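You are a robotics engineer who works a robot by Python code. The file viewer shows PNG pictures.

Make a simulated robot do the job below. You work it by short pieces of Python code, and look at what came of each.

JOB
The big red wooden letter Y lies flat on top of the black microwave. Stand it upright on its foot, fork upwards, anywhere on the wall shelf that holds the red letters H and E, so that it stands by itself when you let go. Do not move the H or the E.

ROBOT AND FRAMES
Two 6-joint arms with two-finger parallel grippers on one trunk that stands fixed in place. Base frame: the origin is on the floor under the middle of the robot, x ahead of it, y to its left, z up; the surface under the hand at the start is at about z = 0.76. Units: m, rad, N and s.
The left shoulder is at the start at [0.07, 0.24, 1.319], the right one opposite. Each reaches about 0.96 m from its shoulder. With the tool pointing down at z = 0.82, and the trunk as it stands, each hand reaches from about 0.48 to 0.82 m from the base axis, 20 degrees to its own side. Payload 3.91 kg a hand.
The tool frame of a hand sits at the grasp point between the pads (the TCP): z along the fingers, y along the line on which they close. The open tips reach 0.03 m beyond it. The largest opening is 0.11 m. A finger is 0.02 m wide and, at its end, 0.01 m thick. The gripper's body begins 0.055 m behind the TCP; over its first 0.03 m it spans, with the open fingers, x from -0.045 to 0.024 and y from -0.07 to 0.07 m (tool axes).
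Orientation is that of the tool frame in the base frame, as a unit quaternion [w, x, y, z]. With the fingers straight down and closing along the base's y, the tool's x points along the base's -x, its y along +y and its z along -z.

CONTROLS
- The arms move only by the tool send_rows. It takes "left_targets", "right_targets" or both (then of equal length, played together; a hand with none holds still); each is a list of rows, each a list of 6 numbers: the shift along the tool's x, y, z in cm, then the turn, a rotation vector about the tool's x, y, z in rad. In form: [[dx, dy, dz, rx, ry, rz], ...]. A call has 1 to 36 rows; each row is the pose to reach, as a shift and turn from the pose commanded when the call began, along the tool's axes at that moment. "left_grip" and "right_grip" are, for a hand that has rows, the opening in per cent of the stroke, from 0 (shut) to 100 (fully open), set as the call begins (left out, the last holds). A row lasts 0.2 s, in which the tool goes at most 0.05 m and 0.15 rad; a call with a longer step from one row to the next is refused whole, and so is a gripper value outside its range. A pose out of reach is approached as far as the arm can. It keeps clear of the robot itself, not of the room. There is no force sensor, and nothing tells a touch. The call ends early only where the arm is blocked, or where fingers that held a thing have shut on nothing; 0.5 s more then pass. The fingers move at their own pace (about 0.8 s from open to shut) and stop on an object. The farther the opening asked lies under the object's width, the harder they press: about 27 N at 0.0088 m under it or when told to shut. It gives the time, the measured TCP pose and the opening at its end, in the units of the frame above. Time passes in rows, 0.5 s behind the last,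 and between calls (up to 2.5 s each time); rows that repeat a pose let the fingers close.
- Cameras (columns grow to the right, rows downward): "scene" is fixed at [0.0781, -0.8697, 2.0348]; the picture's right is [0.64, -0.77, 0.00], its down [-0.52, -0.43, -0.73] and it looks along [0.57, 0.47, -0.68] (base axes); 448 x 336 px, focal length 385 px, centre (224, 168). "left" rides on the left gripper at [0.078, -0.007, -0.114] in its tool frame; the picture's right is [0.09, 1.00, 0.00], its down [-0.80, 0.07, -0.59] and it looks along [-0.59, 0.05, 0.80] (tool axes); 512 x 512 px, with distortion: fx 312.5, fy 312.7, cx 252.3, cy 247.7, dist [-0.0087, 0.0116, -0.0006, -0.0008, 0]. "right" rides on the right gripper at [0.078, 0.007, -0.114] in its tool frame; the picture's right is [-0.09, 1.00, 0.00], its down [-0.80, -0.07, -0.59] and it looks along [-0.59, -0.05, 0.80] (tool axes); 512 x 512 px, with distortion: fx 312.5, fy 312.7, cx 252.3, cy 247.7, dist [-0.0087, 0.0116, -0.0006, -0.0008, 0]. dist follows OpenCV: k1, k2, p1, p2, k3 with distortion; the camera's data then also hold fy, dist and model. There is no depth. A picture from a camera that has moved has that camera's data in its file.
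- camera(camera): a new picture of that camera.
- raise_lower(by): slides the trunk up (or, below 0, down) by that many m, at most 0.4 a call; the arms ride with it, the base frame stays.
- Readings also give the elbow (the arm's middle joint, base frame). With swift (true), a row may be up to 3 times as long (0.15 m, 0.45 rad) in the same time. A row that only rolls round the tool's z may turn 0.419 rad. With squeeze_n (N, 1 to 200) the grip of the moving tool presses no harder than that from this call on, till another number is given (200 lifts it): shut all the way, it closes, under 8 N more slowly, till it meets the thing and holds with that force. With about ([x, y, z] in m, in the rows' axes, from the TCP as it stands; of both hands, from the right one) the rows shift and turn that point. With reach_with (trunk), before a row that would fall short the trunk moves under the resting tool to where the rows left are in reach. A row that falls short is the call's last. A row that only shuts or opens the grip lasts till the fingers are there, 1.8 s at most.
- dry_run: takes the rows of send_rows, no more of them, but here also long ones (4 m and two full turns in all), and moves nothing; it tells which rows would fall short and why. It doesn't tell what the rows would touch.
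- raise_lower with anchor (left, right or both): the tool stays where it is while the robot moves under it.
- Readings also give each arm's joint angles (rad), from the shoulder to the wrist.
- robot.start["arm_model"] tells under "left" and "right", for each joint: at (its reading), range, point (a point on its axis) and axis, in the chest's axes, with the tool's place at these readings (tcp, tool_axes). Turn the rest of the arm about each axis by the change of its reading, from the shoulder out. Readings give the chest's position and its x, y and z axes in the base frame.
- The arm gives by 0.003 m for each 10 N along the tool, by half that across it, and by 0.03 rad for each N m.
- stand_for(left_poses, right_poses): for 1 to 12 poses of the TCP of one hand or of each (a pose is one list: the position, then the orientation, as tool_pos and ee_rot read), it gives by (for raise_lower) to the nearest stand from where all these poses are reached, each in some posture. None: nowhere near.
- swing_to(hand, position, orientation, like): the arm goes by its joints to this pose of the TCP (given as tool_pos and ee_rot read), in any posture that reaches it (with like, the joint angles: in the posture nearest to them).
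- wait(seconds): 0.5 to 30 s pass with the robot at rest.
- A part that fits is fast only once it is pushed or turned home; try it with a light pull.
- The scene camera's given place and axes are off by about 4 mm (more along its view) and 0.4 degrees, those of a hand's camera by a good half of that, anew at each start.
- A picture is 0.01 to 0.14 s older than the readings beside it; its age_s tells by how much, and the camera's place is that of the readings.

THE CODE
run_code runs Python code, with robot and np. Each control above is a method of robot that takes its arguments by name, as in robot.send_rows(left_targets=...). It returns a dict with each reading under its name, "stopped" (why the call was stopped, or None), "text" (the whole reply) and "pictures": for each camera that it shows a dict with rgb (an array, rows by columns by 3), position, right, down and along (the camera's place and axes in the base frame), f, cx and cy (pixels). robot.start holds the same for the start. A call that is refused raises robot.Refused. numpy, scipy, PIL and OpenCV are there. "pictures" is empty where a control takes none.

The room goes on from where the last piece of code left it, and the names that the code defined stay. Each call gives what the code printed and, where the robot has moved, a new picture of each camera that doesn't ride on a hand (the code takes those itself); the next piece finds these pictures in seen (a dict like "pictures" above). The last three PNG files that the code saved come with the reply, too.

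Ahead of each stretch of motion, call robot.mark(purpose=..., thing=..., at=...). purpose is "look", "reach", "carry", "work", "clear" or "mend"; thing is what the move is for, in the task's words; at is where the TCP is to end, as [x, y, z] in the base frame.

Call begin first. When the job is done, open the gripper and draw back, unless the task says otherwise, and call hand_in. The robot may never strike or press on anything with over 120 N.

Request:
begin()

```text
The code runs in /workdir/runs/start0.
t: 0.0
left_tool_pos: [0.0817, 0.311, 0.4422]
left_ee_rot: [0.049, 0.013, 0.998, 0.038]
left_opening: 0.1101
left_joint angles: [-0.494, 0.094, 0.0, 1.035, 0.009, -0.442, 0.012]
left_elbow: [-0.1031, 0.2774, 0.9506]
right_tool_pos: [0.4186, -0.4306, 1.4495]
right_ee_rot: [0.0, -0.001, 1.0, 0.0]
right_opening: 0.1099
right_joint angles: [0.091, 2.557, 0.0, 1.808, 2.557, -1.464, 0.131]
right_elbow: [0.0566, -0.464, 1.6641]
trunk travel left (down, up): [-0.814, 0.126]
chest position: [0.0001, -0.0001, 1.3174]
chest axes: [[1.0, -0.0002, -0.0007], [0.0002, 1.0, 0.0007], [0.0007, -0.0007, 1.0]]
at 0 s; pictures: scene
```

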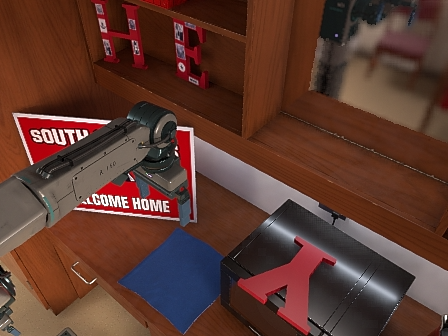

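```python
from PIL import Image
import cv2
print(robot.start.keys())
for k,v in robot.start.items():
    if k not in('pictures','text'): print(k,v)
P={}
for c in ['scene','left','right']:
    r=robot.camera(camera=c)
    p=r['pictures'][c]; P[c]=p
    print(c,{k:v for k,v in p.items() if k!='rgb'})
    im=Image.fromarray(p['rgb'])
    if c=='scene': im=im.resize((1344,1008),Image.LANCZOS)
    else: im=im.resize((1024,1024),Image.LANCZOS)
    im.save(c+'0.png')
```

```text
dict_keys(['stopped', 'text', 't', 'left_tool_pos', 'left_ee_rot', 'left_opening', 'left_joint angles', 'left_elbow', 'right_tool_pos', 'right_ee_rot', 'right_opening', 'right_joint angles', 'right_elbow', 'trunk travel left (down, up)', 'chest position', 'chest axes', 'pictures', 'arm_model'])
stopped None
t 0.0
left_tool_pos [0.0817, 0.311, 0.4422]
left_ee_rot [0.049, 0.013, 0.998, 0.038]
left_opening 0.1101
left_joint angles [-0.494, 0.094, 0.0, 1.035, 0.009, -0.442, 0.012]
left_elbow [-0.1031, 0.2774, 0.9506]
right_tool_pos [0.4186, -0.4306, 1.4495]
right_ee_rot [0.0, -0.001, 1.0, 0.0]
right_opening 0.1099
right_joint angles [0.091, 2.557, 0.0, 1.808, 2.557, -1.464, 0.131]
right_elbow [0.0566, -0.464, 1.6641]
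trunk travel left (down, up) [-0.814, 0.126]
chest position [0.0001, -0.0001, 1.3174]
chest axes [[1.0, -0.0002, -0.0007], [0.0002, 1.0, 0.0007], [0.0007, -0.0007, 1.0]]
arm_model {'left': {'at': [-0.49393, 0.09372, 0.0, 1.0355, 0.00908, -0.44227, 0.01292], 'range': [[-1.15192, 2.96706], [-0.40143, 2.56563], [0.0, 0.0], [0.03491, 2.51327], [-2.86234, 2.86234], [-2.00713, 2.00713], [-3.00197, 3.00197]], 'point': [[0.0691, 0.1667, 0.0006], [0.0691, 0.2409, 0.0006], [0.0111, 0.2523, -0.1073], [-0.1066, 0.279, -0.3685], [-0.0641, 0.286, -0.4772], [0.0625, 0.2976, -0.6864], [0.068, 0.3016, -0.741]], 'axis': [[0.0, -1.0, 0.0007], [0.8808, -0.0003, -0.4735], [0.0, 0.0, 0.0], [-0.0443, -0.9957, -0.0817], [-0.5171, -0.0471, 0.8547], [-0.0365, -0.9964, -0.077], [-0.1014, -0.073, 0.9922]], 'slides': [False, False, False, False, False, False, False], 'tcp': [0.0817, 0.3115, -0.8749], 'tool_axes': [[-0.9946, 0.0311, -0.0993], [0.0236, 0.9968, 0.0757], [0.1014, 0.073, -0.9922]]}, 'right': {'at': [0.09146, 2.55761, 0.0, 1.80799, 2.55673, -1.46416, 0.1309], 'range': [[-1.15192, 2.96706], [-0.40143, 2.56563], [0.0, 0.0], [0.03491, 2.51327], [-2.86234, 2.86234], [-2.00713, 2.00713], [-3.00197, 3.00197]], 'point': [[0.0691, -0.1649, 0.0008], [0.0691, -0.2391, 0.0009], [0.0596, -0.3068, 0.1031], [0.0575, -0.4649, 0.3435], [0.1743, -0.4607, 0.3479], [0.4156, -0.429, 0.322], [0.4157, -0.429, 0.267]], 'axis': [[0.0, -1.0, 0.0007], [-0.9958, -0.0001, -0.0921], [0.0, 0.0, 0.0], [-0.0508, 0.8347, 0.5484], [0.9859, 0.1295, -0.1057], [0.1303, -0.9915, 0.0006], [0.0007, -0.0005, -1.0]], 'slides': [False, False, False, False, False, False, False], 'tcp': [0.4158, -0.4291, 0.132], 'tool_axes': [[-1.0, 0.0003, -0.0007], [0.0003, 1.0, -0.0005], [0.0007, -0.0005, -1.0]]}}
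scene {'position': array([ 0.0781, -0.8697,  2.0348]), 'right': array([ 0.6352, -0.7723,  0.    ]), 'down': array([-0.5239, -0.4309, -0.7347]), 'along': array([ 0.5674,  0.4667, -0.6784]), 'f': 384.6, 'cx': 224.0, 'cy': 168.0, 'age_s': 0.091}
left {'position': array([-0.0064,  0.2971,  0.5482]), 'right': array([-0.0633,  0.9957,  0.0671]), 'down': array([0.7394, 0.0016, 0.6733]), 'along': array([ 0.6703,  0.0922, -0.7363]), 'f': 312.5, 'cx': 252.3, 'cy': 247.7, 'fy': 312.7, 'dist': array([-0.0087,  0.0116, -0.0006, -0.0008,  0.    ]), 'model': 'radial', 'age_s': 0.08}
right {'position': array([ 0.3418, -0.4246,  1.5613]), 'right': array([0.0877, 0.9962, 0.0016]), 'down': array([ 0.8002, -0.0713,  0.5954]), 'along': array([ 0.5932, -0.051 , -0.8034]), 'f': 312.5, 'cx': 252.3, 'cy': 247.7, 'fy': 312.7, 'dist': array([-0.0087,  0.0116, -0.0006, -0.0008,  0.    ]), 'model': 'radial', 'age_s': 0.076}
at 0 s; pictures: scene0.png, left0.png, right0.png
```

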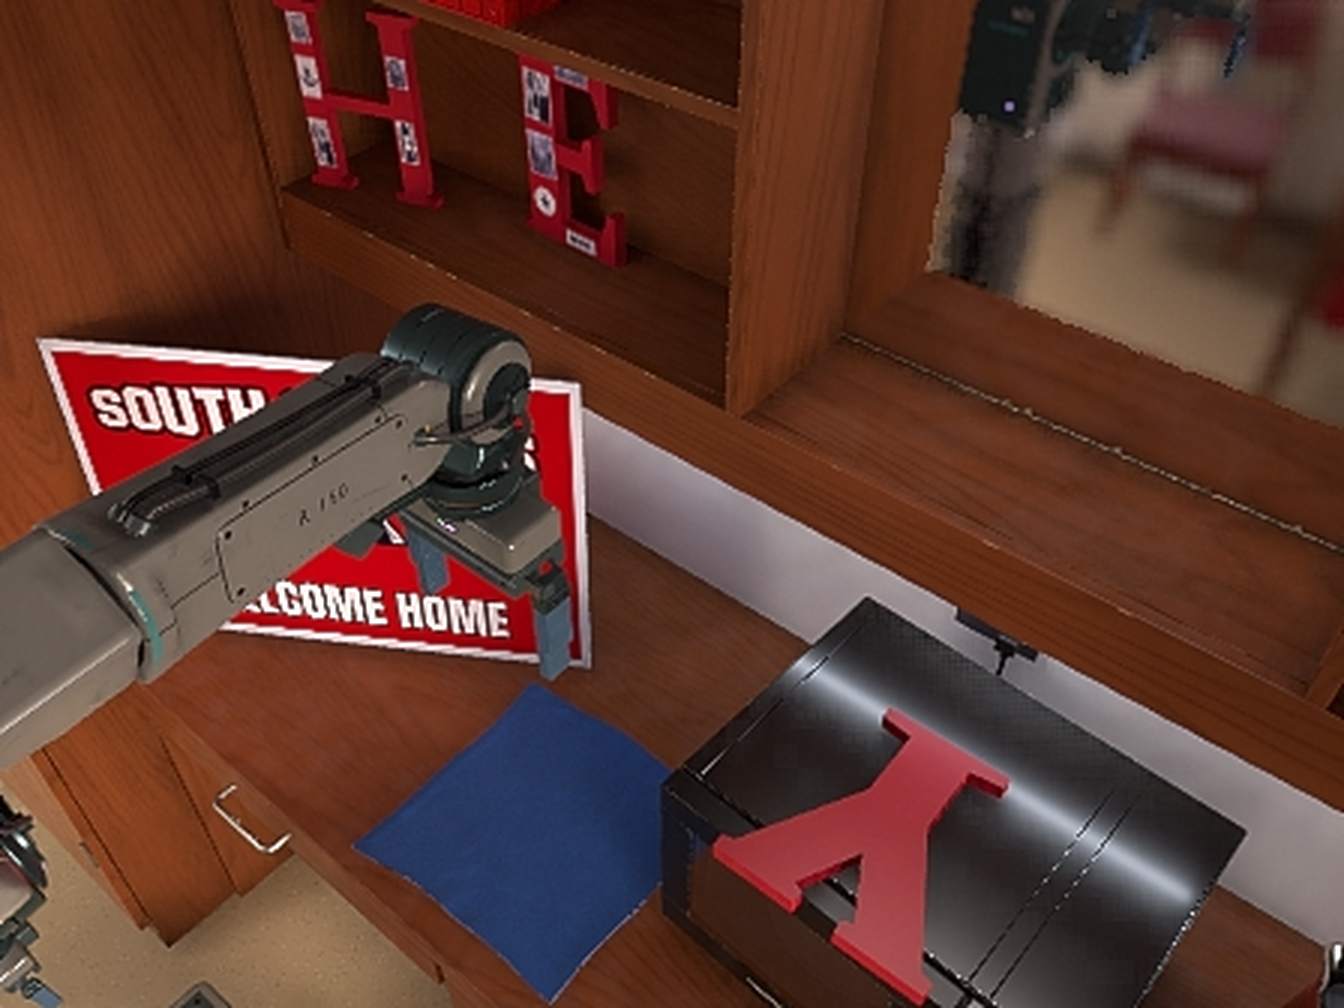

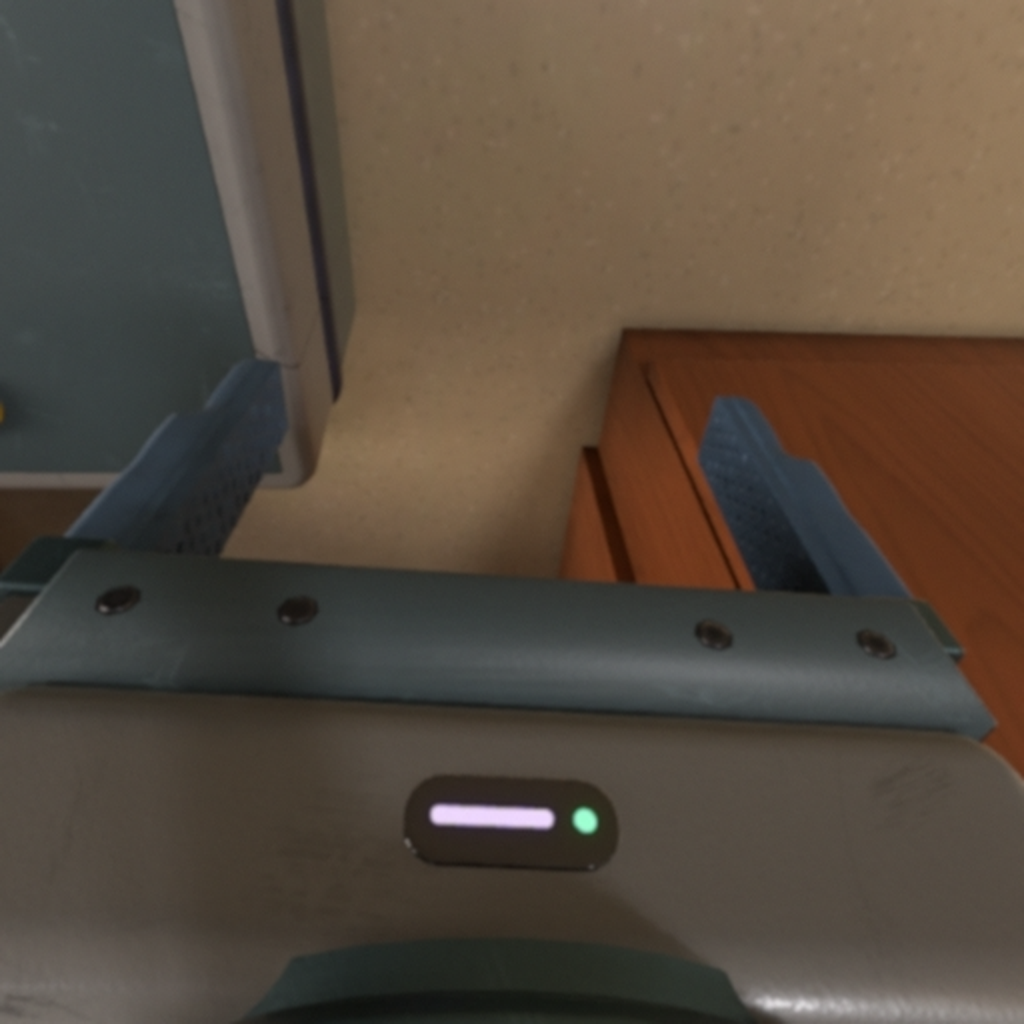

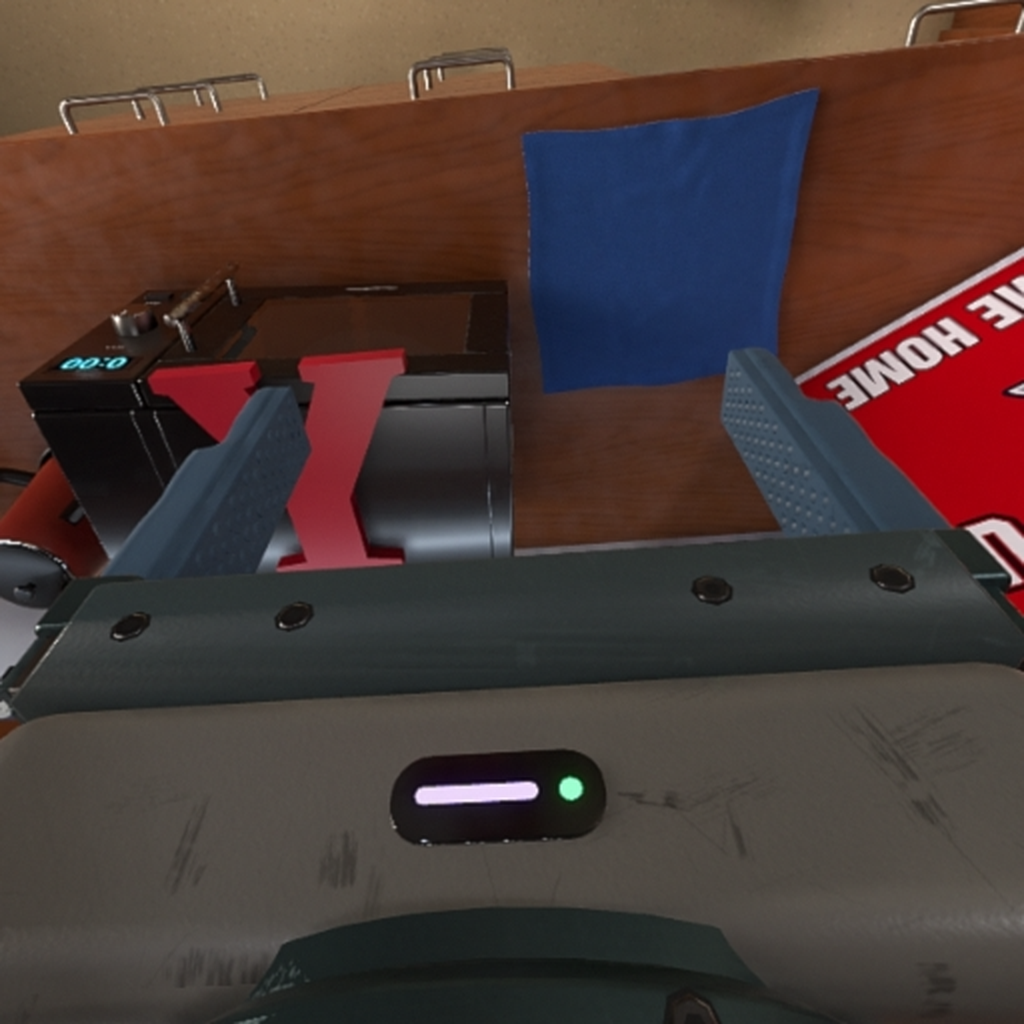

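```python
from PIL import ImageDraw
def zoom(p,x0,y0,x1,y1,s,name,step=10,gam=1.0,pts=None):
    a=p['rgb'] if isinstance(p,dict) else p
    a=(255*(a/255.)**gam).astype(np.uint8)
    im=Image.fromarray(a[y0:y1,x0:x1]).resize(((x1-x0)*s,(y1-y0)*s),Image.BICUBIC)
    d=ImageDraw.Draw(im)
    # pixel coordinate convention: pixel centre = integer
    for x in range((x0//step+1)*step,x1,step):
        X=(x-x0+.5)*s; d.line([(X,0),(X,8)],fill=(255,255,0)); d.text((X+2,8),str(x),fill=(255,255,0))
        for y in range((y0//step+1)*step,y1,step):
            Y=(y-y0+.5)*s; d.ellipse([X-1,Y-1,X+1,Y+1],fill=(0,255,255))
    for y in range((y0//step+1)*step,y1,step):
        Y=(y-y0+.5)*s; d.line([(0,Y),(8,Y)],fill=(255,255,0)); d.text((10,Y-5),str(y),fill=(255,255,0))
    if pts is not None:
        for q in pts:
            X=(q[0]-x0+.5)*s;Y=(q[1]-y0+.5)*s; d.ellipse([X-2,Y-2,X+2,Y+2],fill=(0,255,0))
    im.save(name)
def ray(p,u,v):
    fy=p.get('fy',p['f'])
    if 'dist' in p:
        K=np.array([[p['f'],0,p['cx']],[0,fy,p['cy']],[0,0,1]])
        x,y=cv2.undistortPoints(np.array([[[u,v]]],float),K,np.array(p['dist']))[0,0]
    else:
        x=(u+.5-p['cx'])/p['f']; y=(v+.5-p['cy'])/fy
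    d=np.array(p['along'])+x*np.array(p['right'])+y*np.array(p['down'])
    return np.array(p['position']),d/np.linalg.norm(d)
def proj(p,X):
    X=np.atleast_2d(X)-p['position']
    c=np.stack([X@p['right'],X@p['down'],X@p['along']],1)
    fy=p.get('fy',p['f'])
    if 'dist' in p:
        K=np.array([[p['f'],0,p['cx']],[0,fy,p['cy']],[0,0,1]])
        return cv2.projectPoints(c,np.zeros(3),np.zeros(3),K,np.array(p['dist']))[0][:,0]
    return np.stack([c[:,0]/c[:,2]*p['f']+p['cx']-.5,c[:,1]/c[:,2]*fy+p['cy']-.5],1)
def tri(*obs):
    A=np.zeros((3,3));b=np.zeros(3);rs=[]
    for p,u,v in obs:
        o,d=ray(p,u,v); M=np.eye(3)-np.outer(d,d);A+=M;b+=M@o;rs.append((o,M))
    X=np.linalg.solve(A,b)
    return X,[np.linalg.norm(M@(X-o)) for o,M in rs]
def onplane(p,u,v,val,ax=2):
    o,d=ray(p,u,v); return o+d*(val-o[ax])/d[ax]
np.set_printoptions(precision=4,suppress=True)
zoom(P['scene'],210,190,360,336,8,'a.png',gam=.8)
zoom(P['right'],60,150,270,300,6,'b.png',gam=.8)
zoom(P['scene'],80,0,300,160,6,'c.png',gam=.6)
```

```text
at 0 s; pictures: a.png, b.png, c.png
```

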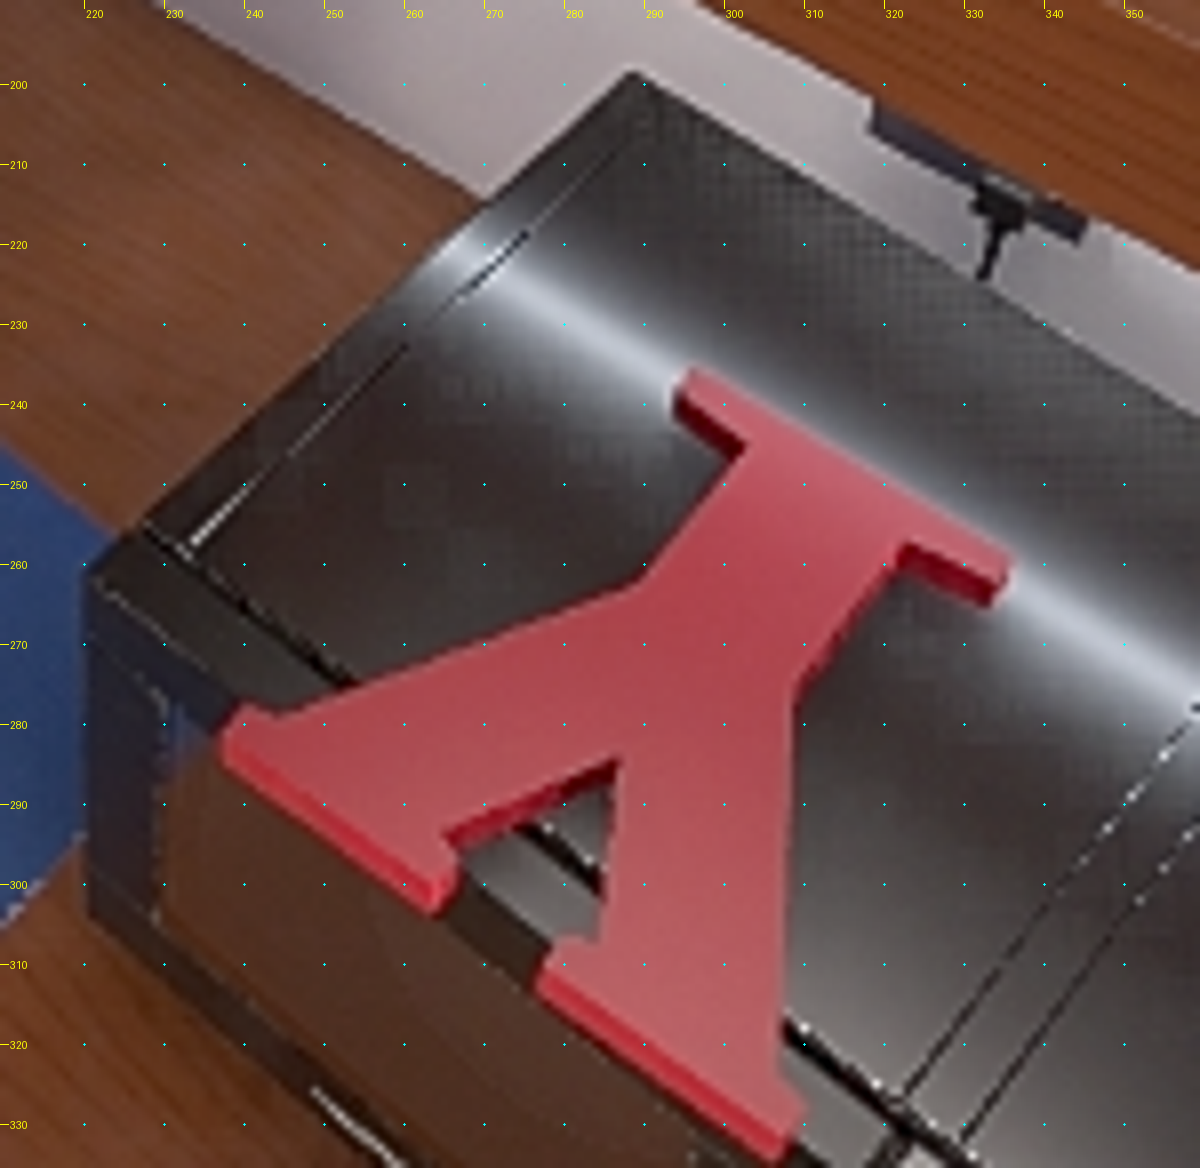

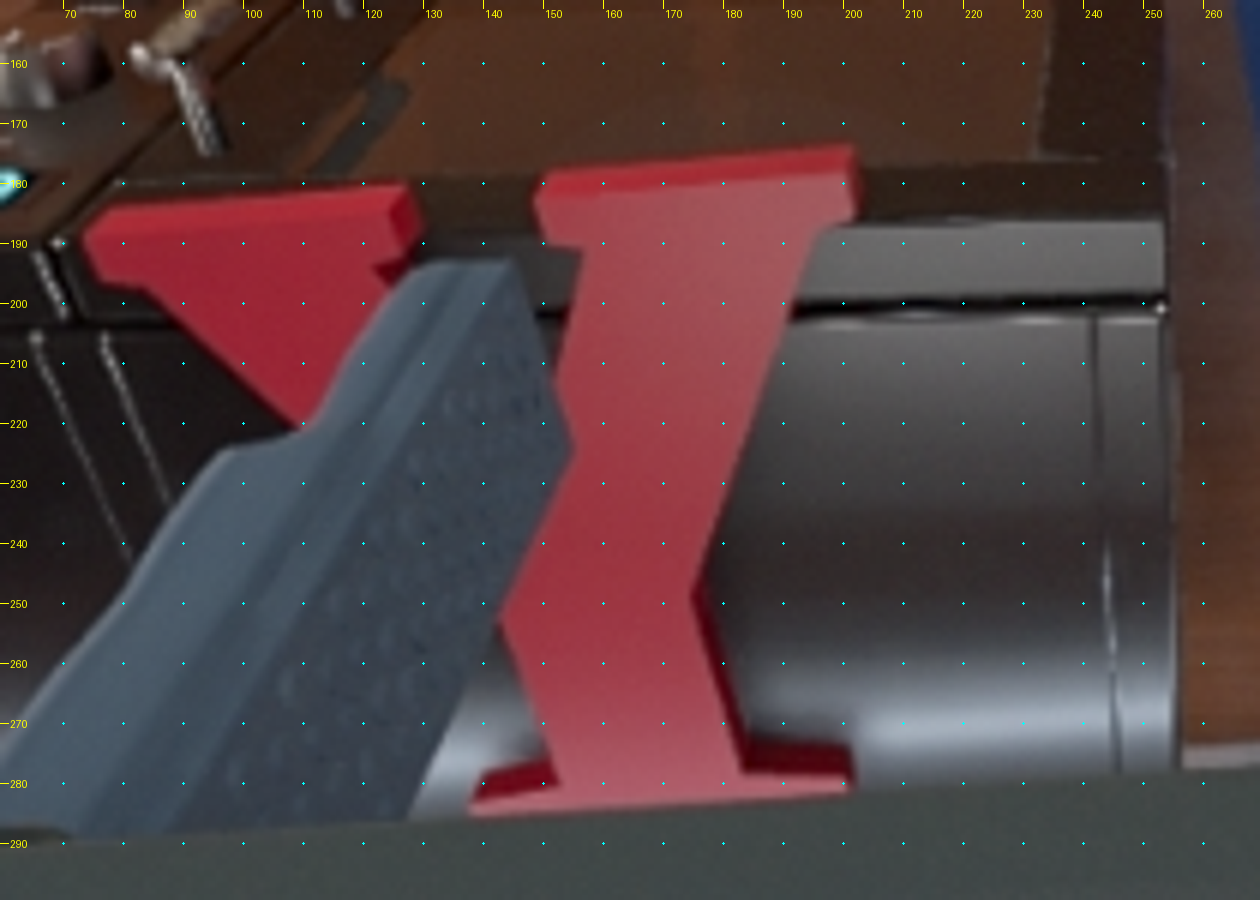

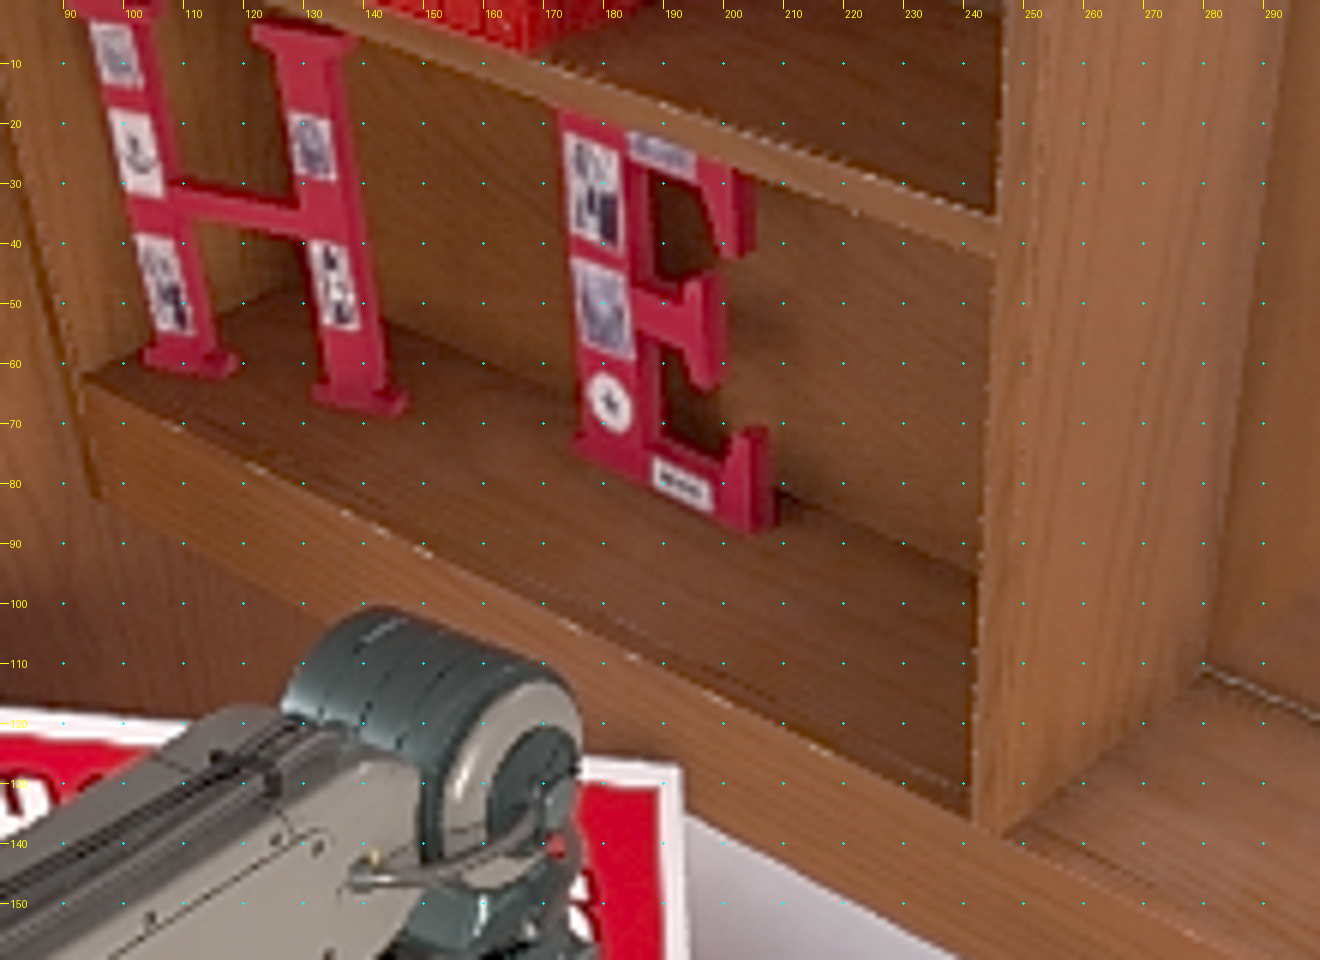

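```python
S=P['scene'];R0=P['right']
m={'Lout':((237.2,281.3),(201,178)),'Lin':((263.8,299.5),(148.5,183)),'Rin':((276.5,309.5),(124,185.5)),'Rout':((307.5,331.5),(73,189)),
'neckL':((289.5,262),(175,249)),'footLin':((302.5,245),(183,278)),'footRin':((322.3,257),(152.5,280)),'neckR':((308.8,275),(142.5,253)),
'Lout_b':((237.2,285),(201.5,173.7)),'Lin_b':((263.8,303.8),(150,178)),'Rin_b':((276.5,313),(127,180.5)),'Rout_b':((306.7,335),(77.5,184)),
'mw door gap':((227.5,255),(253.5,199.5)),'mw corner':((220,261),(253.5,186)),
'cloth1':((355/3,847/3),(819/2,89/2)),'cloth2':((552/3,1001/3),(524/2,134/2)),'footL':((293.7,238),(201,279)),'footR':((334,262),(138,283.5))}
for k,(a,b) in m.items():
    X,e=tri((S,*a),(R0,*b));print(k,X,np.round(e,4))
```

```text
Lout [ 0.5538 -0.5305  1.0602] [0.0022 0.0022]
Lin [ 0.554  -0.6213  1.0634] [0.0017 0.0017]
Rin [ 0.5531 -0.664   1.0642] [0.003 0.003]
Rout [ 0.5547 -0.7574  1.0599] [0.0019 0.0019]
neckL [ 0.7002 -0.6106  1.0605] [0.0007 0.0007]
footLin [ 0.7738 -0.6099  1.0654] [0.0008 0.0008]
footRin [ 0.7755 -0.6772  1.0631] [0.0009 0.0009]
neckR [ 0.6996 -0.6766  1.0629] [0.0031 0.0031]
Lout_b [ 0.5531 -0.5317  1.0429] [0.0024 0.0024]
Lin_b [ 0.5532 -0.6237  1.0439] [0.0018 0.0018]
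Rin_b [ 0.5536 -0.6654  1.0442] [0.0022 0.0022]
Rout_b [ 0.5547 -0.7582  1.0403] [0.0016 0.0016]
mw door gap [ 0.614  -0.4456  1.0408] [0.0011 0.0011]
mw corner [ 0.5832 -0.4429  1.0444] [0.0029 0.0029]
cloth1 [ 0.4211 -0.0809  0.7428] [0.0021 0.0021]
cloth2 [ 0.4335 -0.4088  0.7575] [0.0018 0.0018]
footL [ 0.7831 -0.5737  1.0611] [0.0013 0.0013]
footR [ 0.7833 -0.712   1.0618] [0.0013 0.0013]
at 0 s; pictures: none, as the robot has not moved
```

```python
for z in (0.75,0.76):
    print('counter back',onplane(S,197,171,z),onplane(S,270,214,z), onplane(R0,258,274,z),onplane(R0,385,267.5,z))
    print('counter front',onplane(R0,0,71,z),onplane(R0,500,17,z))
print('mw back',onplane(S,288.5,198.5,1.043),onplane(S,415,277,1.043))
Yo=[(237.2,281.3),(263.8,299.5),(267,296),(264.5,293.5),(287,284),(284.5,307),(279,306.3),(276.5,309.5),(307.5,331.5),(310.2,327.7),(307,323.5),(308.8,275),(322.3,257),(334,262),(336.3,259.3),(296,235),(293.7,238),(302.5,245),(289.5,262),(244.5,278.7),(240,277.3)]
for q in Yo: print(q,onplane(S,*q,1.062))
for z in (1.15,1.2,1.25,1.3,1.35):
    print('z',z)
    for n,q in dict(frontL=(93.5,62.5),frontR=(241.5,136),backL=(128,47),backR=(241,95),postR=(246,139),postback=(280,111),E_r=(205,88.5),E_rb=(209,86),E_l=(175,75),H_r=(145,69),H_l=(103.5,60.5)).items():
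        print('  ',n,onplane(S,*q,z))
    xf=onplane(S,241.5,136,z)[0]
    print('  upper',onplane(S,245,42,xf,0),onplane(S,245.5,36,xf,0),' fascia',onplane(S,96,82,xf,0))
```

```text
counter back [1.0512 0.098  0.75  ] [ 1.0508 -0.3318  0.75  ] [ 1.0549 -0.4664  0.75  ] [ 1.0645 -0.0338  0.75  ]
counter front [ 0.3938 -1.0021  0.75  ] [0.3914 0.0914 0.75  ]
counter back [1.0436 0.0905 0.76  ] [ 1.0432 -0.336   0.76  ] [ 1.0461 -0.4659  0.76  ] [ 1.0556 -0.0386  0.76  ]
counter front [ 0.3931 -0.995   0.76  ] [0.3907 0.085  0.76  ]
mw back [ 0.9286 -0.4644  1.043 ] [ 0.8989 -0.915   1.043 ]
(237.2, 281.3) [ 0.5505 -0.5312  1.062 ]
(263.8, 299.5) [ 0.5529 -0.621   1.062 ]
(267, 296) [ 0.5669 -0.6219  1.062 ]
(264.5, 293.5) [ 0.5687 -0.6123  1.062 ]
(287, 284) [ 0.6326 -0.6444  1.062 ]
(284.5, 307) [ 0.5703 -0.6762  1.062 ]
(279, 306.3) [ 0.5627 -0.6638  1.062 ]
(276.5, 309.5) [ 0.5508 -0.6636  1.062 ]
(307.5, 331.5) [ 0.5516 -0.7576  1.062 ]
(310.2, 327.7) [ 0.5647 -0.7579  1.062 ]
(307, 323.5) [ 0.5691 -0.7459  1.062 ]
(308.8, 275) [ 0.6966 -0.6771  1.062 ]
(322.3, 257) [ 0.7752 -0.6773  1.062 ]
(334, 262) [ 0.7816 -0.7123  1.062 ]
(336.3, 259.3) [ 0.7944 -0.7132  1.062 ]
(296, 235) [ 0.7953 -0.5739  1.062 ]
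(293.7, 238) [ 0.7808 -0.5745  1.062 ]
(302.5, 245) [ 0.7753 -0.6093  1.062 ]
(289.5, 262) [ 0.6984 -0.6111  1.062 ]
(244.5, 278.7) [ 0.5702 -0.5422  1.062 ]
(240, 277.3) [ 0.5656 -0.5296  1.062 ]
z 1.15
   frontL [0.9961 0.6957 1.15  ]
   frontR [ 0.9941 -0.203   1.15  ]
   backL [1.2109 0.6967 1.15  ]
   backR [ 1.2172 -0.0293  1.15  ]
   postR [ 0.9904 -0.2267  1.15  ]
   postback [ 1.2222 -0.2236  1.15  ]
   E_r [1.1591 0.1239 1.15  ]
   E_rb [1.1859 0.1241 1.15  ]
   E_l [1.1597 0.3079 1.15  ]
   H_r [1.1103 0.4563 1.15  ]
   H_l [1.0394 0.6751 1.15  ]
  upper [ 0.9941 -0.2019  1.5156] [ 0.9941 -0.2029  1.5349]  fascia [0.9941 0.7145 1.0379]
z 1.2
   frontL [0.9442 0.6073 1.2   ]
   frontR [ 0.9424 -0.2407  1.2   ]
   backL [1.1468 0.6082 1.2   ]
   backR [ 1.1528 -0.0768  1.2   ]
   postR [ 0.9389 -0.263   1.2   ]
   postback [ 1.1576 -0.2601  1.2   ]
   E_r [1.098  0.0678 1.2   ]
   E_rb [1.1233 0.068  1.2   ]
   E_l [1.0986 0.2414 1.2   ]
   H_r [1.052  0.3814 1.2   ]
   H_l [0.985  0.5878 1.2   ]
  upper [ 0.9424 -0.2397  1.5449] [ 0.9424 -0.2406  1.5632]  fascia [0.9424 0.625  1.0943]
z 1.25
   frontL [0.8923 0.5188 1.25  ]
   frontR [ 0.8906 -0.2783  1.25  ]
   backL [1.0828 0.5197 1.25  ]
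   backR [ 1.0884 -0.1243  1.25  ]
   postR [ 0.8873 -0.2994  1.25  ]
   postback [ 1.0929 -0.2967  1.25  ]
   E_r [1.0369 0.0116 1.25  ]
   E_rb [1.0607 0.0118 1.25  ]
   E_l [1.0375 0.1748 1.25  ]
   H_r [0.9937 0.3064 1.25  ]
   H_l [0.9307 0.5005 1.25  ]
  upper [ 0.8906 -0.2774  1.5742] [ 0.8906 -0.2783  1.5914]  fascia [0.8906 0.5354 1.1506]
z 1.3
   frontL [0.8404 0.4304 1.3   ]
   frontR [ 0.8388 -0.316   1.3   ]
   backL [1.0188 0.4311 1.3   ]
   backR [ 1.0241 -0.1718  1.3   ]
   postR [ 0.8358 -0.3357  1.3   ]
   postback [ 1.0283 -0.3332  1.3   ]
   E_r [ 0.9758 -0.0445  1.3   ]
   E_rb [ 0.9981 -0.0443  1.3   ]
   E_l [0.9764 0.1083 1.3   ]
   H_r [0.9353 0.2315 1.3   ]
   H_l [0.8764 0.4132 1.3   ]
  upper [ 0.8388 -0.3151  1.6036] [ 0.8388 -0.316   1.6197]  fascia [0.8388 0.4459 1.2069]
z 1.35
   frontL [0.7886 0.3419 1.35  ]
   frontR [ 0.7871 -0.3537  1.35  ]
   backL [0.9548 0.3426 1.35  ]
   backR [ 0.9597 -0.2193  1.35  ]
   postR [ 0.7842 -0.372   1.35  ]
   postback [ 0.9636 -0.3697  1.35  ]
   E_r [ 0.9148 -0.1007  1.35  ]
   E_rb [ 0.9355 -0.1005  1.35  ]
   E_l [0.9152 0.0417 1.35  ]
   H_r [0.877  0.1566 1.35  ]
   H_l [0.8221 0.3259 1.35  ]
  upper [ 0.7871 -0.3529  1.6329] [ 0.7871 -0.3536  1.6479]  fascia [0.7871 0.3564 1.2633]
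at 0 s; pictures: none, as the robot has not moved
```

```python
from scipy.spatial.transform import Rotation as Rot, Slerp
from scipy.optimize import least_squares
poly=np.array([onplane(S,*q,1.062)[:2] for q in Yo])
x,y=poly.T;x2,y2=np.roll(x,-1),np.roll(y,-1);cr=x*y2-x2*y;A=cr.sum()/2
print('area',A,'com',((x+x2)*cr).sum()/6/A,((y+y2)*cr).sum()/6/A)
AM=robot.start['arm_model']['right']
at=np.array(AM['at']);rng=np.array(AM['range']);pt=np.array(AM['point']);axs=np.array(AM['axis'])
chest=np.array(robot.start['chest position'])
act=[0,1,3,4,5,6]
def fk(q,ch=None,allp=False):
    ch=chest if ch is None else ch
    Rr=np.eye(3);t=np.zeros(3);ps=[]
    for i in range(7):
        ps.append(Rr@pt[i]+t+ch)
        if i==2: continue
        a=axs[i]/np.linalg.norm(axs[i])
        Ri=Rot.from_rotvec(a*(q[i]-at[i])).as_matrix()
        t=t+Rr@(pt[i]-Ri@pt[i]);Rr=Rr@Ri
    p=Rr@np.array(AM['tcp'])+t+ch;Rt=Rr@np.array(AM['tool_axes']).T
    return (p,Rt,ps) if allp else (p,Rt)
def ik(p,Rt,q0,ch=None,lim=True):
    def f(z):
        q=np.zeros(7);q[act]=z;pp,RR=fk(q,ch)
        return np.r_[pp-p,0.3*Rot.from_matrix(RR@Rt.T).as_rotvec()]
    b=(rng[act,0],rng[act,1]) if lim else (-np.inf,np.inf)
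    z0=np.array(q0)[act]
    if lim: z0=np.clip(z0,rng[act,0]+1e-4,rng[act,1]-1e-4)
    s=least_squares(f,z0,bounds=b)
    q=np.zeros(7);q[act]=s.x
    return q,np.linalg.norm(s.fun)
def allik(p,Rt,ch=None,n=25):
    out=[];g=np.random.default_rng(0)
    for _ in range(n):
        q,e=ik(p,Rt,g.uniform(rng[:,0],rng[:,1]),ch)
        if e<1e-3 and not any(np.abs(q-o).max()<0.05 for o in out): out.append(q)
    return out
def RY(a): return Rot.from_euler('y',a,degrees=True).as_matrix()
def RZ(a): return Rot.from_euler('z',a,degrees=True).as_matrix()
def RX(a): return Rot.from_euler('x',a,degrees=True).as_matrix()
def quat(Rm): q=Rot.from_matrix(Rm).as_quat(); return [float(q[3]),*map(float,q[:3])]
def mat(q): return Rot.from_quat([*q[1:],q[0]]).as_matrix()
Rdown=np.diag([-1.,1,-1])
Rflip=Rot.from_rotvec(np.pi*np.array([1,0,-1])/2**.5).as_matrix()
for lean in (0,10,20,30):
  for nm,roll in (('camfork',0),('camfoot',180)):
    Rg=RY(-lean)@Rdown@RZ(roll)
    c=np.array([0.713,-0.644,1.053]); pg=c-0.02*Rg[:,2]
    Rp=Rflip@Rg; pp=np.array([0.91,-0.17,1.29+0.082])-0.02*Rp[:,2]
    print(lean,nm,'z',Rg[:,2],Rp[:,2])
    for q in allik(pg,Rg,n=14): print('   grasp',q.round(2))
    for q in allik(pp,Rp,n=14): print('   place',q.round(2))
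```

```text
area 0.026195839383657993 com 0.6555816038427793 -0.6435531844958656
0 camfork z [ 0.  0. -1.] [ 1.  0. -0.]
   grasp [ 1.26  0.57  0.    0.4   0.17 -1.71 -0.53]
0 camfoot z [ 0.  0. -1.] [ 1.  0. -0.]
   grasp [ 1.26  0.57  0.    0.4   0.17 -1.71  2.62]
   place [ 1.05 -0.13  0.    1.3  -0.16 -0.78  0.05]
10 camfork z [ 0.1736  0.     -0.9848] [ 0.9848  0.     -0.1736]
   grasp [ 1.05  0.63  0.    0.74 -2.75  1.71  2.69]
   grasp [ 1.05  0.63  0.    0.74  0.39 -1.71 -0.45]
10 camfoot z [ 0.1736  0.     -0.9848] [ 0.9848  0.     -0.1736]
   grasp [ 1.05  0.63  0.    0.74 -2.75  1.71 -0.45]
   grasp [ 1.05  0.63  0.    0.74  0.39 -1.71  2.69]
   place [ 1.12 -0.13  0.    1.27 -0.15 -1.    0.05]
20 camfork z [ 0.342   0.     -0.9397] [ 0.9397  0.     -0.342 ]
   grasp [ 0.9   0.69  0.    0.95  0.57 -1.61 -0.38]
   grasp [-1.14  2.45  0.    0.95 -0.08  0.69  2.52]
   grasp [ 0.9   0.69  0.    0.95 -2.57  1.61  2.76]
20 camfoot z [ 0.342   0.     -0.9397] [ 0.9397  0.     -0.342 ]
   grasp [ 0.9   0.69  0.    0.95 -2.57  1.61 -0.38]
   grasp [-1.14  2.45  0.    0.95 -0.08  0.69 -0.63]
   grasp [ 0.9   0.69  0.    0.95  0.57 -1.61  2.76]
   place [ 1.2  -0.12  0.    1.2  -0.13 -1.18  0.05]
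30 camfork z [ 0.5    0.    -0.866] [ 0.866  0.    -0.5  ]
   grasp [-1.07  2.39  0.    1.09  0.04  0.46  2.35]
   grasp [ 0.77  0.75  0.    1.09 -2.41  1.46  2.82]
   grasp [ 0.76  0.75  0.    1.09  0.73 -1.46 -0.32]
30 camfoot z [ 0.5    0.    -0.866] [ 0.866  0.    -0.5  ]
   grasp [ 0.77  0.75  0.    1.09 -2.41  1.46 -0.32]
   grasp [-1.07  2.39  0.    1.09  0.04  0.46 -0.79]
   grasp [ 0.76  0.75  0.    1.09  0.73 -1.46  2.82]
   place [ 1.3  -0.12  0.    1.08 -0.12 -1.34  0.06]
at 0 s; pictures: none, as the robot has not moved
```

```python
lean=20
Rg=RY(-lean)@Rdown@RZ(180)
c=np.array([0.715,-0.644,1.053]); pg=c-0.02*Rg[:,2]
qg,e=ik(pg,Rg,[0.9,0.69,0,0.95,0.57,-1.61,2.76]);print(qg,e)
for d in (0.06,0.08,0.1,0.12):
    ppre=pg-d*Rg[:,2]
    qpre,e=ik(ppre,Rg,qg);print(d,ppre,qpre,e)
ppre=pg-0.08*Rg[:,2];qpre,e=ik(ppre,Rg,qg)
for s in np.linspace(0,1,11):
    q=at+(qpre-at)*s;p,Rr,ps=fk(q,allp=True)
    print(round(s,1),p,'z',Rr[:,2].round(2),'cam',(p+Rr@[.078,.007,-.114]).round(2),'elb',ps[3].round(2),'wr',ps[5].round(2))
Rp=Rflip@Rg; pp=np.array([0.91,-0.17,1.29+0.082])-0.02*Rp[:,2]
print(robot.stand_for(right_poses=[[*map(float,ppre),*quat(Rg)],[*map(float,pg),*quat(Rg)],[*map(float,pp),*quat(Rp)]])['text'])
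```

```text
[ 0.9102  0.6852  0.      0.9358  0.5662 -1.6111  2.7566] 7.842530947617076e-14
0.06 [ 0.6876 -0.644   1.1282] [ 0.9247  0.7334  0.      1.0558  0.6062 -1.7392  2.8008] 3.2315672183398033e-11
0.08 [ 0.6808 -0.644   1.147 ] [ 0.9361  0.748   0.      1.087   0.6175 -1.7795  2.8125] 6.0449497396889e-10
0.1 [ 0.674  -0.644   1.1658] [ 0.9506  0.7617  0.      1.1144  0.6275 -1.8192  2.8227] 4.267929327439524e-09
0.12 [ 0.6671 -0.644   1.1846] [ 0.9682  0.7742  0.      1.1382  0.6358 -1.8582  2.8313] 1.5815493518302754e-08
0.0 [ 0.4159 -0.4292  1.4494] z [ 0. -0. -1.] cam [ 0.34 -0.42  1.56] elb [ 0.06 -0.46  1.66] wr [ 0.42 -0.43  1.64]
0.1 [ 0.4201 -0.498   1.4599] z [ 0.13 -0.01 -0.99] cam [ 0.33 -0.47  1.56] elb [ 0.04 -0.52  1.61] wr [ 0.39 -0.5   1.65]
0.2 [ 0.4241 -0.5655  1.4569] z [ 0.25 -0.03 -0.97] cam [ 0.34 -0.51  1.55] elb [ 0.03 -0.57  1.56] wr [ 0.38 -0.56  1.64]
0.3 [ 0.4306 -0.6281  1.4398] z [ 0.34 -0.04 -0.94] cam [ 0.35 -0.56  1.53] elb [ 0.03 -0.61  1.49] wr [ 0.37 -0.62  1.62]
0.4 [ 0.4422 -0.682   1.4092] z [ 0.41 -0.05 -0.91] cam [ 0.38 -0.6   1.5 ] elb [ 0.04 -0.64  1.42] wr [ 0.36 -0.67  1.58]
0.5 [ 0.4615 -0.723   1.3674] z [ 0.45 -0.06 -0.89] cam [ 0.42 -0.64  1.47] elb [ 0.07 -0.65  1.36] wr [ 0.38 -0.71  1.54]
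0.6 [ 0.4901 -0.7475  1.3181] z [ 0.46 -0.06 -0.88] cam [ 0.47 -0.67  1.43] elb [ 0.11 -0.65  1.3 ] wr [ 0.4  -0.74  1.49]
0.7 [ 0.5284 -0.7527  1.2662] z [ 0.46 -0.05 -0.89] cam [ 0.53 -0.69  1.39] elb [ 0.16 -0.63  1.24] wr [ 0.44 -0.74  1.43]
0.8 [ 0.5749 -0.737   1.217 ] z [ 0.43 -0.03 -0.9 ] cam [ 0.59 -0.7   1.35] elb [ 0.21 -0.61  1.2 ] wr [ 0.49 -0.73  1.39]
0.9 [ 0.627  -0.7003  1.1758] z [ 0.39 -0.01 -0.92] cam [ 0.65 -0.69  1.31] elb [ 0.27 -0.57  1.17] wr [ 0.55 -0.7   1.35]
1.0 [ 0.6808 -0.644   1.147 ] z [ 0.34 -0.   -0.94] cam [ 0.72 -0.65  1.28] elb [ 0.32 -0.52  1.16] wr [ 0.62 -0.64  1.33]
by: 0.0
at 0 s; pictures: scene
```

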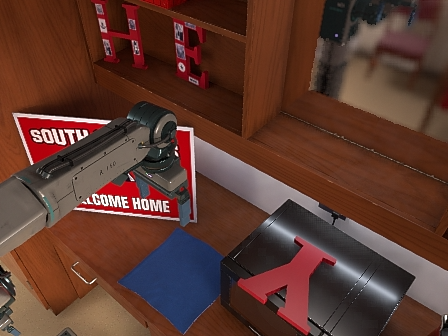

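```python
lean=15
Rg=RY(-lean)@Rdown@RZ(180)
c=np.array([0.715,-0.644,1.053]); pg=c-0.02*Rg[:,2]
ppre=pg-0.09*Rg[:,2];qpre,e=ik(ppre,Rg,qg);print(ppre,qpre,e)
robot.mark(purpose="reach",thing="red letter Y",at=[float(v) for v in pg])
r=robot.swing_to(hand="right",position=[float(v) for v in ppre],orientation=quat(Rg),like=[float(v) for v in qpre])
print(r['text'])
R1=robot.camera(camera='right')['pictures']['right']
zoom(R1,0,0,512,512,2,'a.png',step=50)
```

```text
[ 0.6865 -0.644   1.1593] [ 1.0391  0.7031  0.      0.9835  0.5015 -1.858   2.759 ] 1.2048406166068631e-08
t: 5.6
left_tool_pos: [0.0818, 0.3112, 0.4423]
left_ee_rot: [0.049, 0.013, 0.998, 0.039]
left_opening: 0.1101
left_joint angles: [-0.496, 0.094, 0.0, 1.037, 0.009, -0.443, 0.014]
left_elbow: [-0.1075, 0.2804, 0.9484]
right_tool_pos: [0.6871, -0.644, 1.159]
right_ee_rot: [-0.001, 0.991, -0.002, 0.131]
right_opening: 0.1099
right_joint angles: [1.03, 0.709, 0.0, 1.004, 0.513, -1.868, 2.772]
right_elbow: [0.3464, -0.5076, 1.1754]
trunk travel left (down, up): [-0.814, 0.126]
chest position: [0.0021, -0.0014, 1.317]
chest axes: [[1.0, 0.0, -0.0016], [0.0, 1.0, 0.0012], [0.0016, -0.0012, 1.0]]
at 6 s; pictures: scene, a.png
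```

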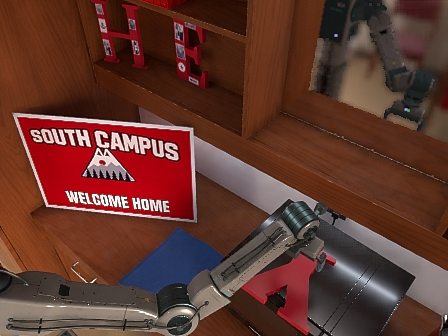

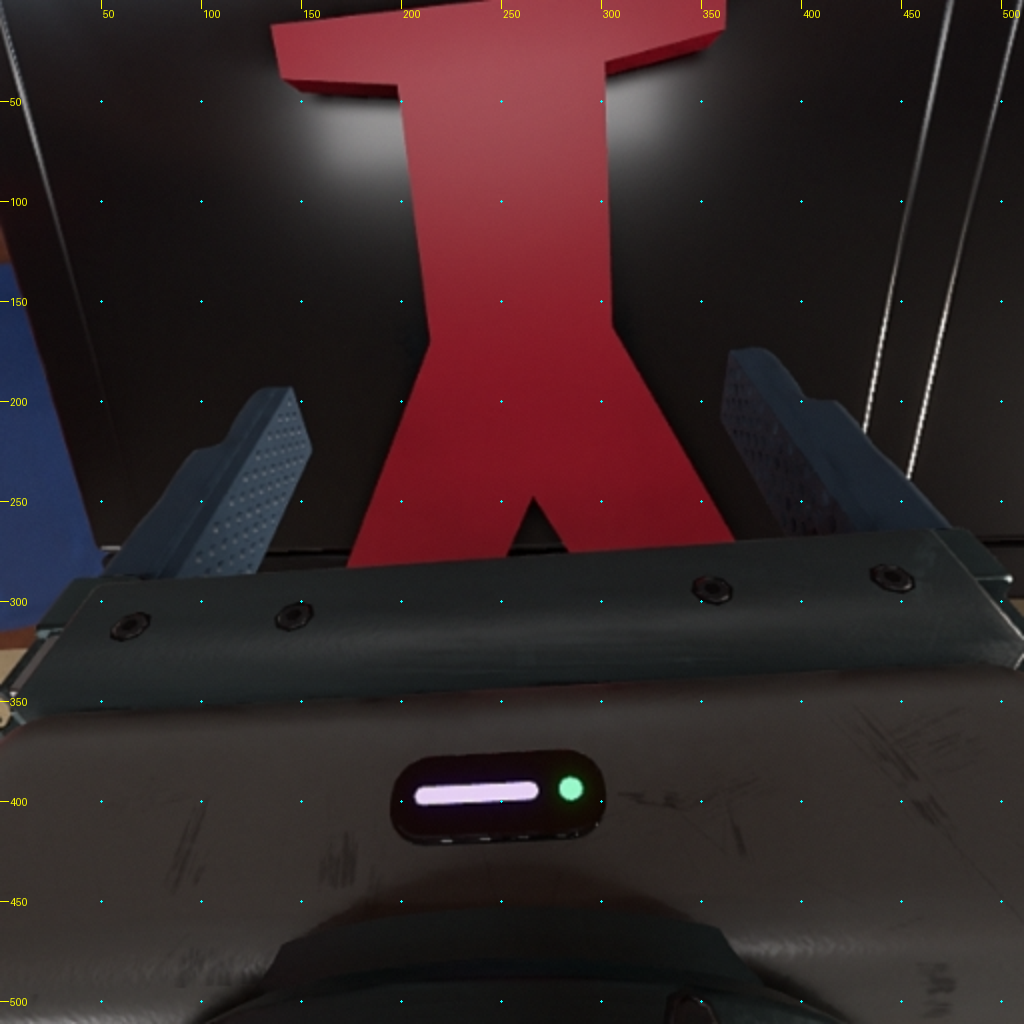

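```python
r1=r
m3={'neckL':((289.5,262),(175,249),(214.3,171)),'neckR':((308.8,275),(142.5,253),(305.8,162.5)),
'footLin':((302.5,245),(183,278),(198.3,42)),'footRin':((322.3,257),(152.5,280),(302,30.5)),
'footL':((293.7,238),(201,279),(140,38.5)),'footR':((334,262),(138,283.5),(362,14.5)),
'crotch':((287,284),None,(266.3,247.5)),'footLend':((296,235),None,(135.3,12.5)),
'footL_b':((293.7,242),(201,273.5),(150,45.5)),'footR_b':((333,265.7),(140,278),(353,23.5))}
for k,(a,b,c_) in m3.items():
    o=[(S,*a),(R1,*c_)]+([(R0,*b)] if b else [])
    X,e=tri(*o);print(k,X,np.round(e,4), tri((R0,*b),(R1,*c_))[0] if b else '',onplane(R1,*c_,1.062))
# fingertip check
Rt=mat(r['right_ee_rot']);pt0=np.array(r['right_tool_pos'])
tips=[pt0+Rt@np.array([a,b,0.03]) for a in(-.01,.01) for b in (-.055,.055)]
print(proj(R1,tips))
zoom(R1,100,140,420,290,4,'a.png',gam=.7,pts=proj(R1,tips))
zoom(R1,120,0,380,70,5,'b.png',gam=.7)
```

```text
neckL [ 0.7046 -0.6123  1.0544] [0.0034 0.0029 0.0009] [ 0.7058 -0.6141  1.0532] [ 0.7064 -0.6163  1.062 ]
neckR [ 0.7046 -0.679   1.057 ] [0.0053 0.0034 0.0025] [ 0.7069 -0.6808  1.0577] [ 0.7069 -0.6813  1.062 ]
footLin [ 0.784  -0.6121  1.0544] [0.0058 0.0045 0.0018] [ 0.7876 -0.6151  1.051 ] [ 0.7853 -0.6166  1.062 ]
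footRin [ 0.7832 -0.6794  1.0559] [0.0047 0.0041 0.0016] [ 0.7876 -0.6829  1.051 ] [ 0.7854 -0.6809  1.062 ]
footL [ 0.7912 -0.5748  1.0518] [0.0045 0.003  0.0018] [ 0.7934 -0.5768  1.051 ] [ 0.7904 -0.5806  1.062 ]
footR [ 0.788  -0.7144  1.0583] [0.0042 0.0043 0.0002] [ 0.7928 -0.7185  1.0527] [ 0.7901 -0.7168  1.062 ]
crotch [ 0.6397 -0.6454  1.0506] [0.0037 0.0037]  [ 0.6452 -0.6492  1.062 ]
footLend [ 0.811  -0.5704  1.0396] [0.0031 0.0031]  [ 0.8037 -0.5807  1.062 ]
footL_b [ 0.7906 -0.5768  1.0345] [0.0038 0.0023 0.0018] [ 0.7923 -0.5783  1.0345] [ 0.7862 -0.5861  1.062 ]
footR_b [ 0.7884 -0.7149  1.0395] [0.0042 0.0037 0.0006] [ 0.7925 -0.7183  1.0352] [ 0.7861 -0.7116  1.062 ]
[[153.1092 230.5534]
 [356.5883 215.9117]
 [142.3831 197.8116]
 [361.1139 180.8486]]
at 6 s; pictures: a.png, b.png
```

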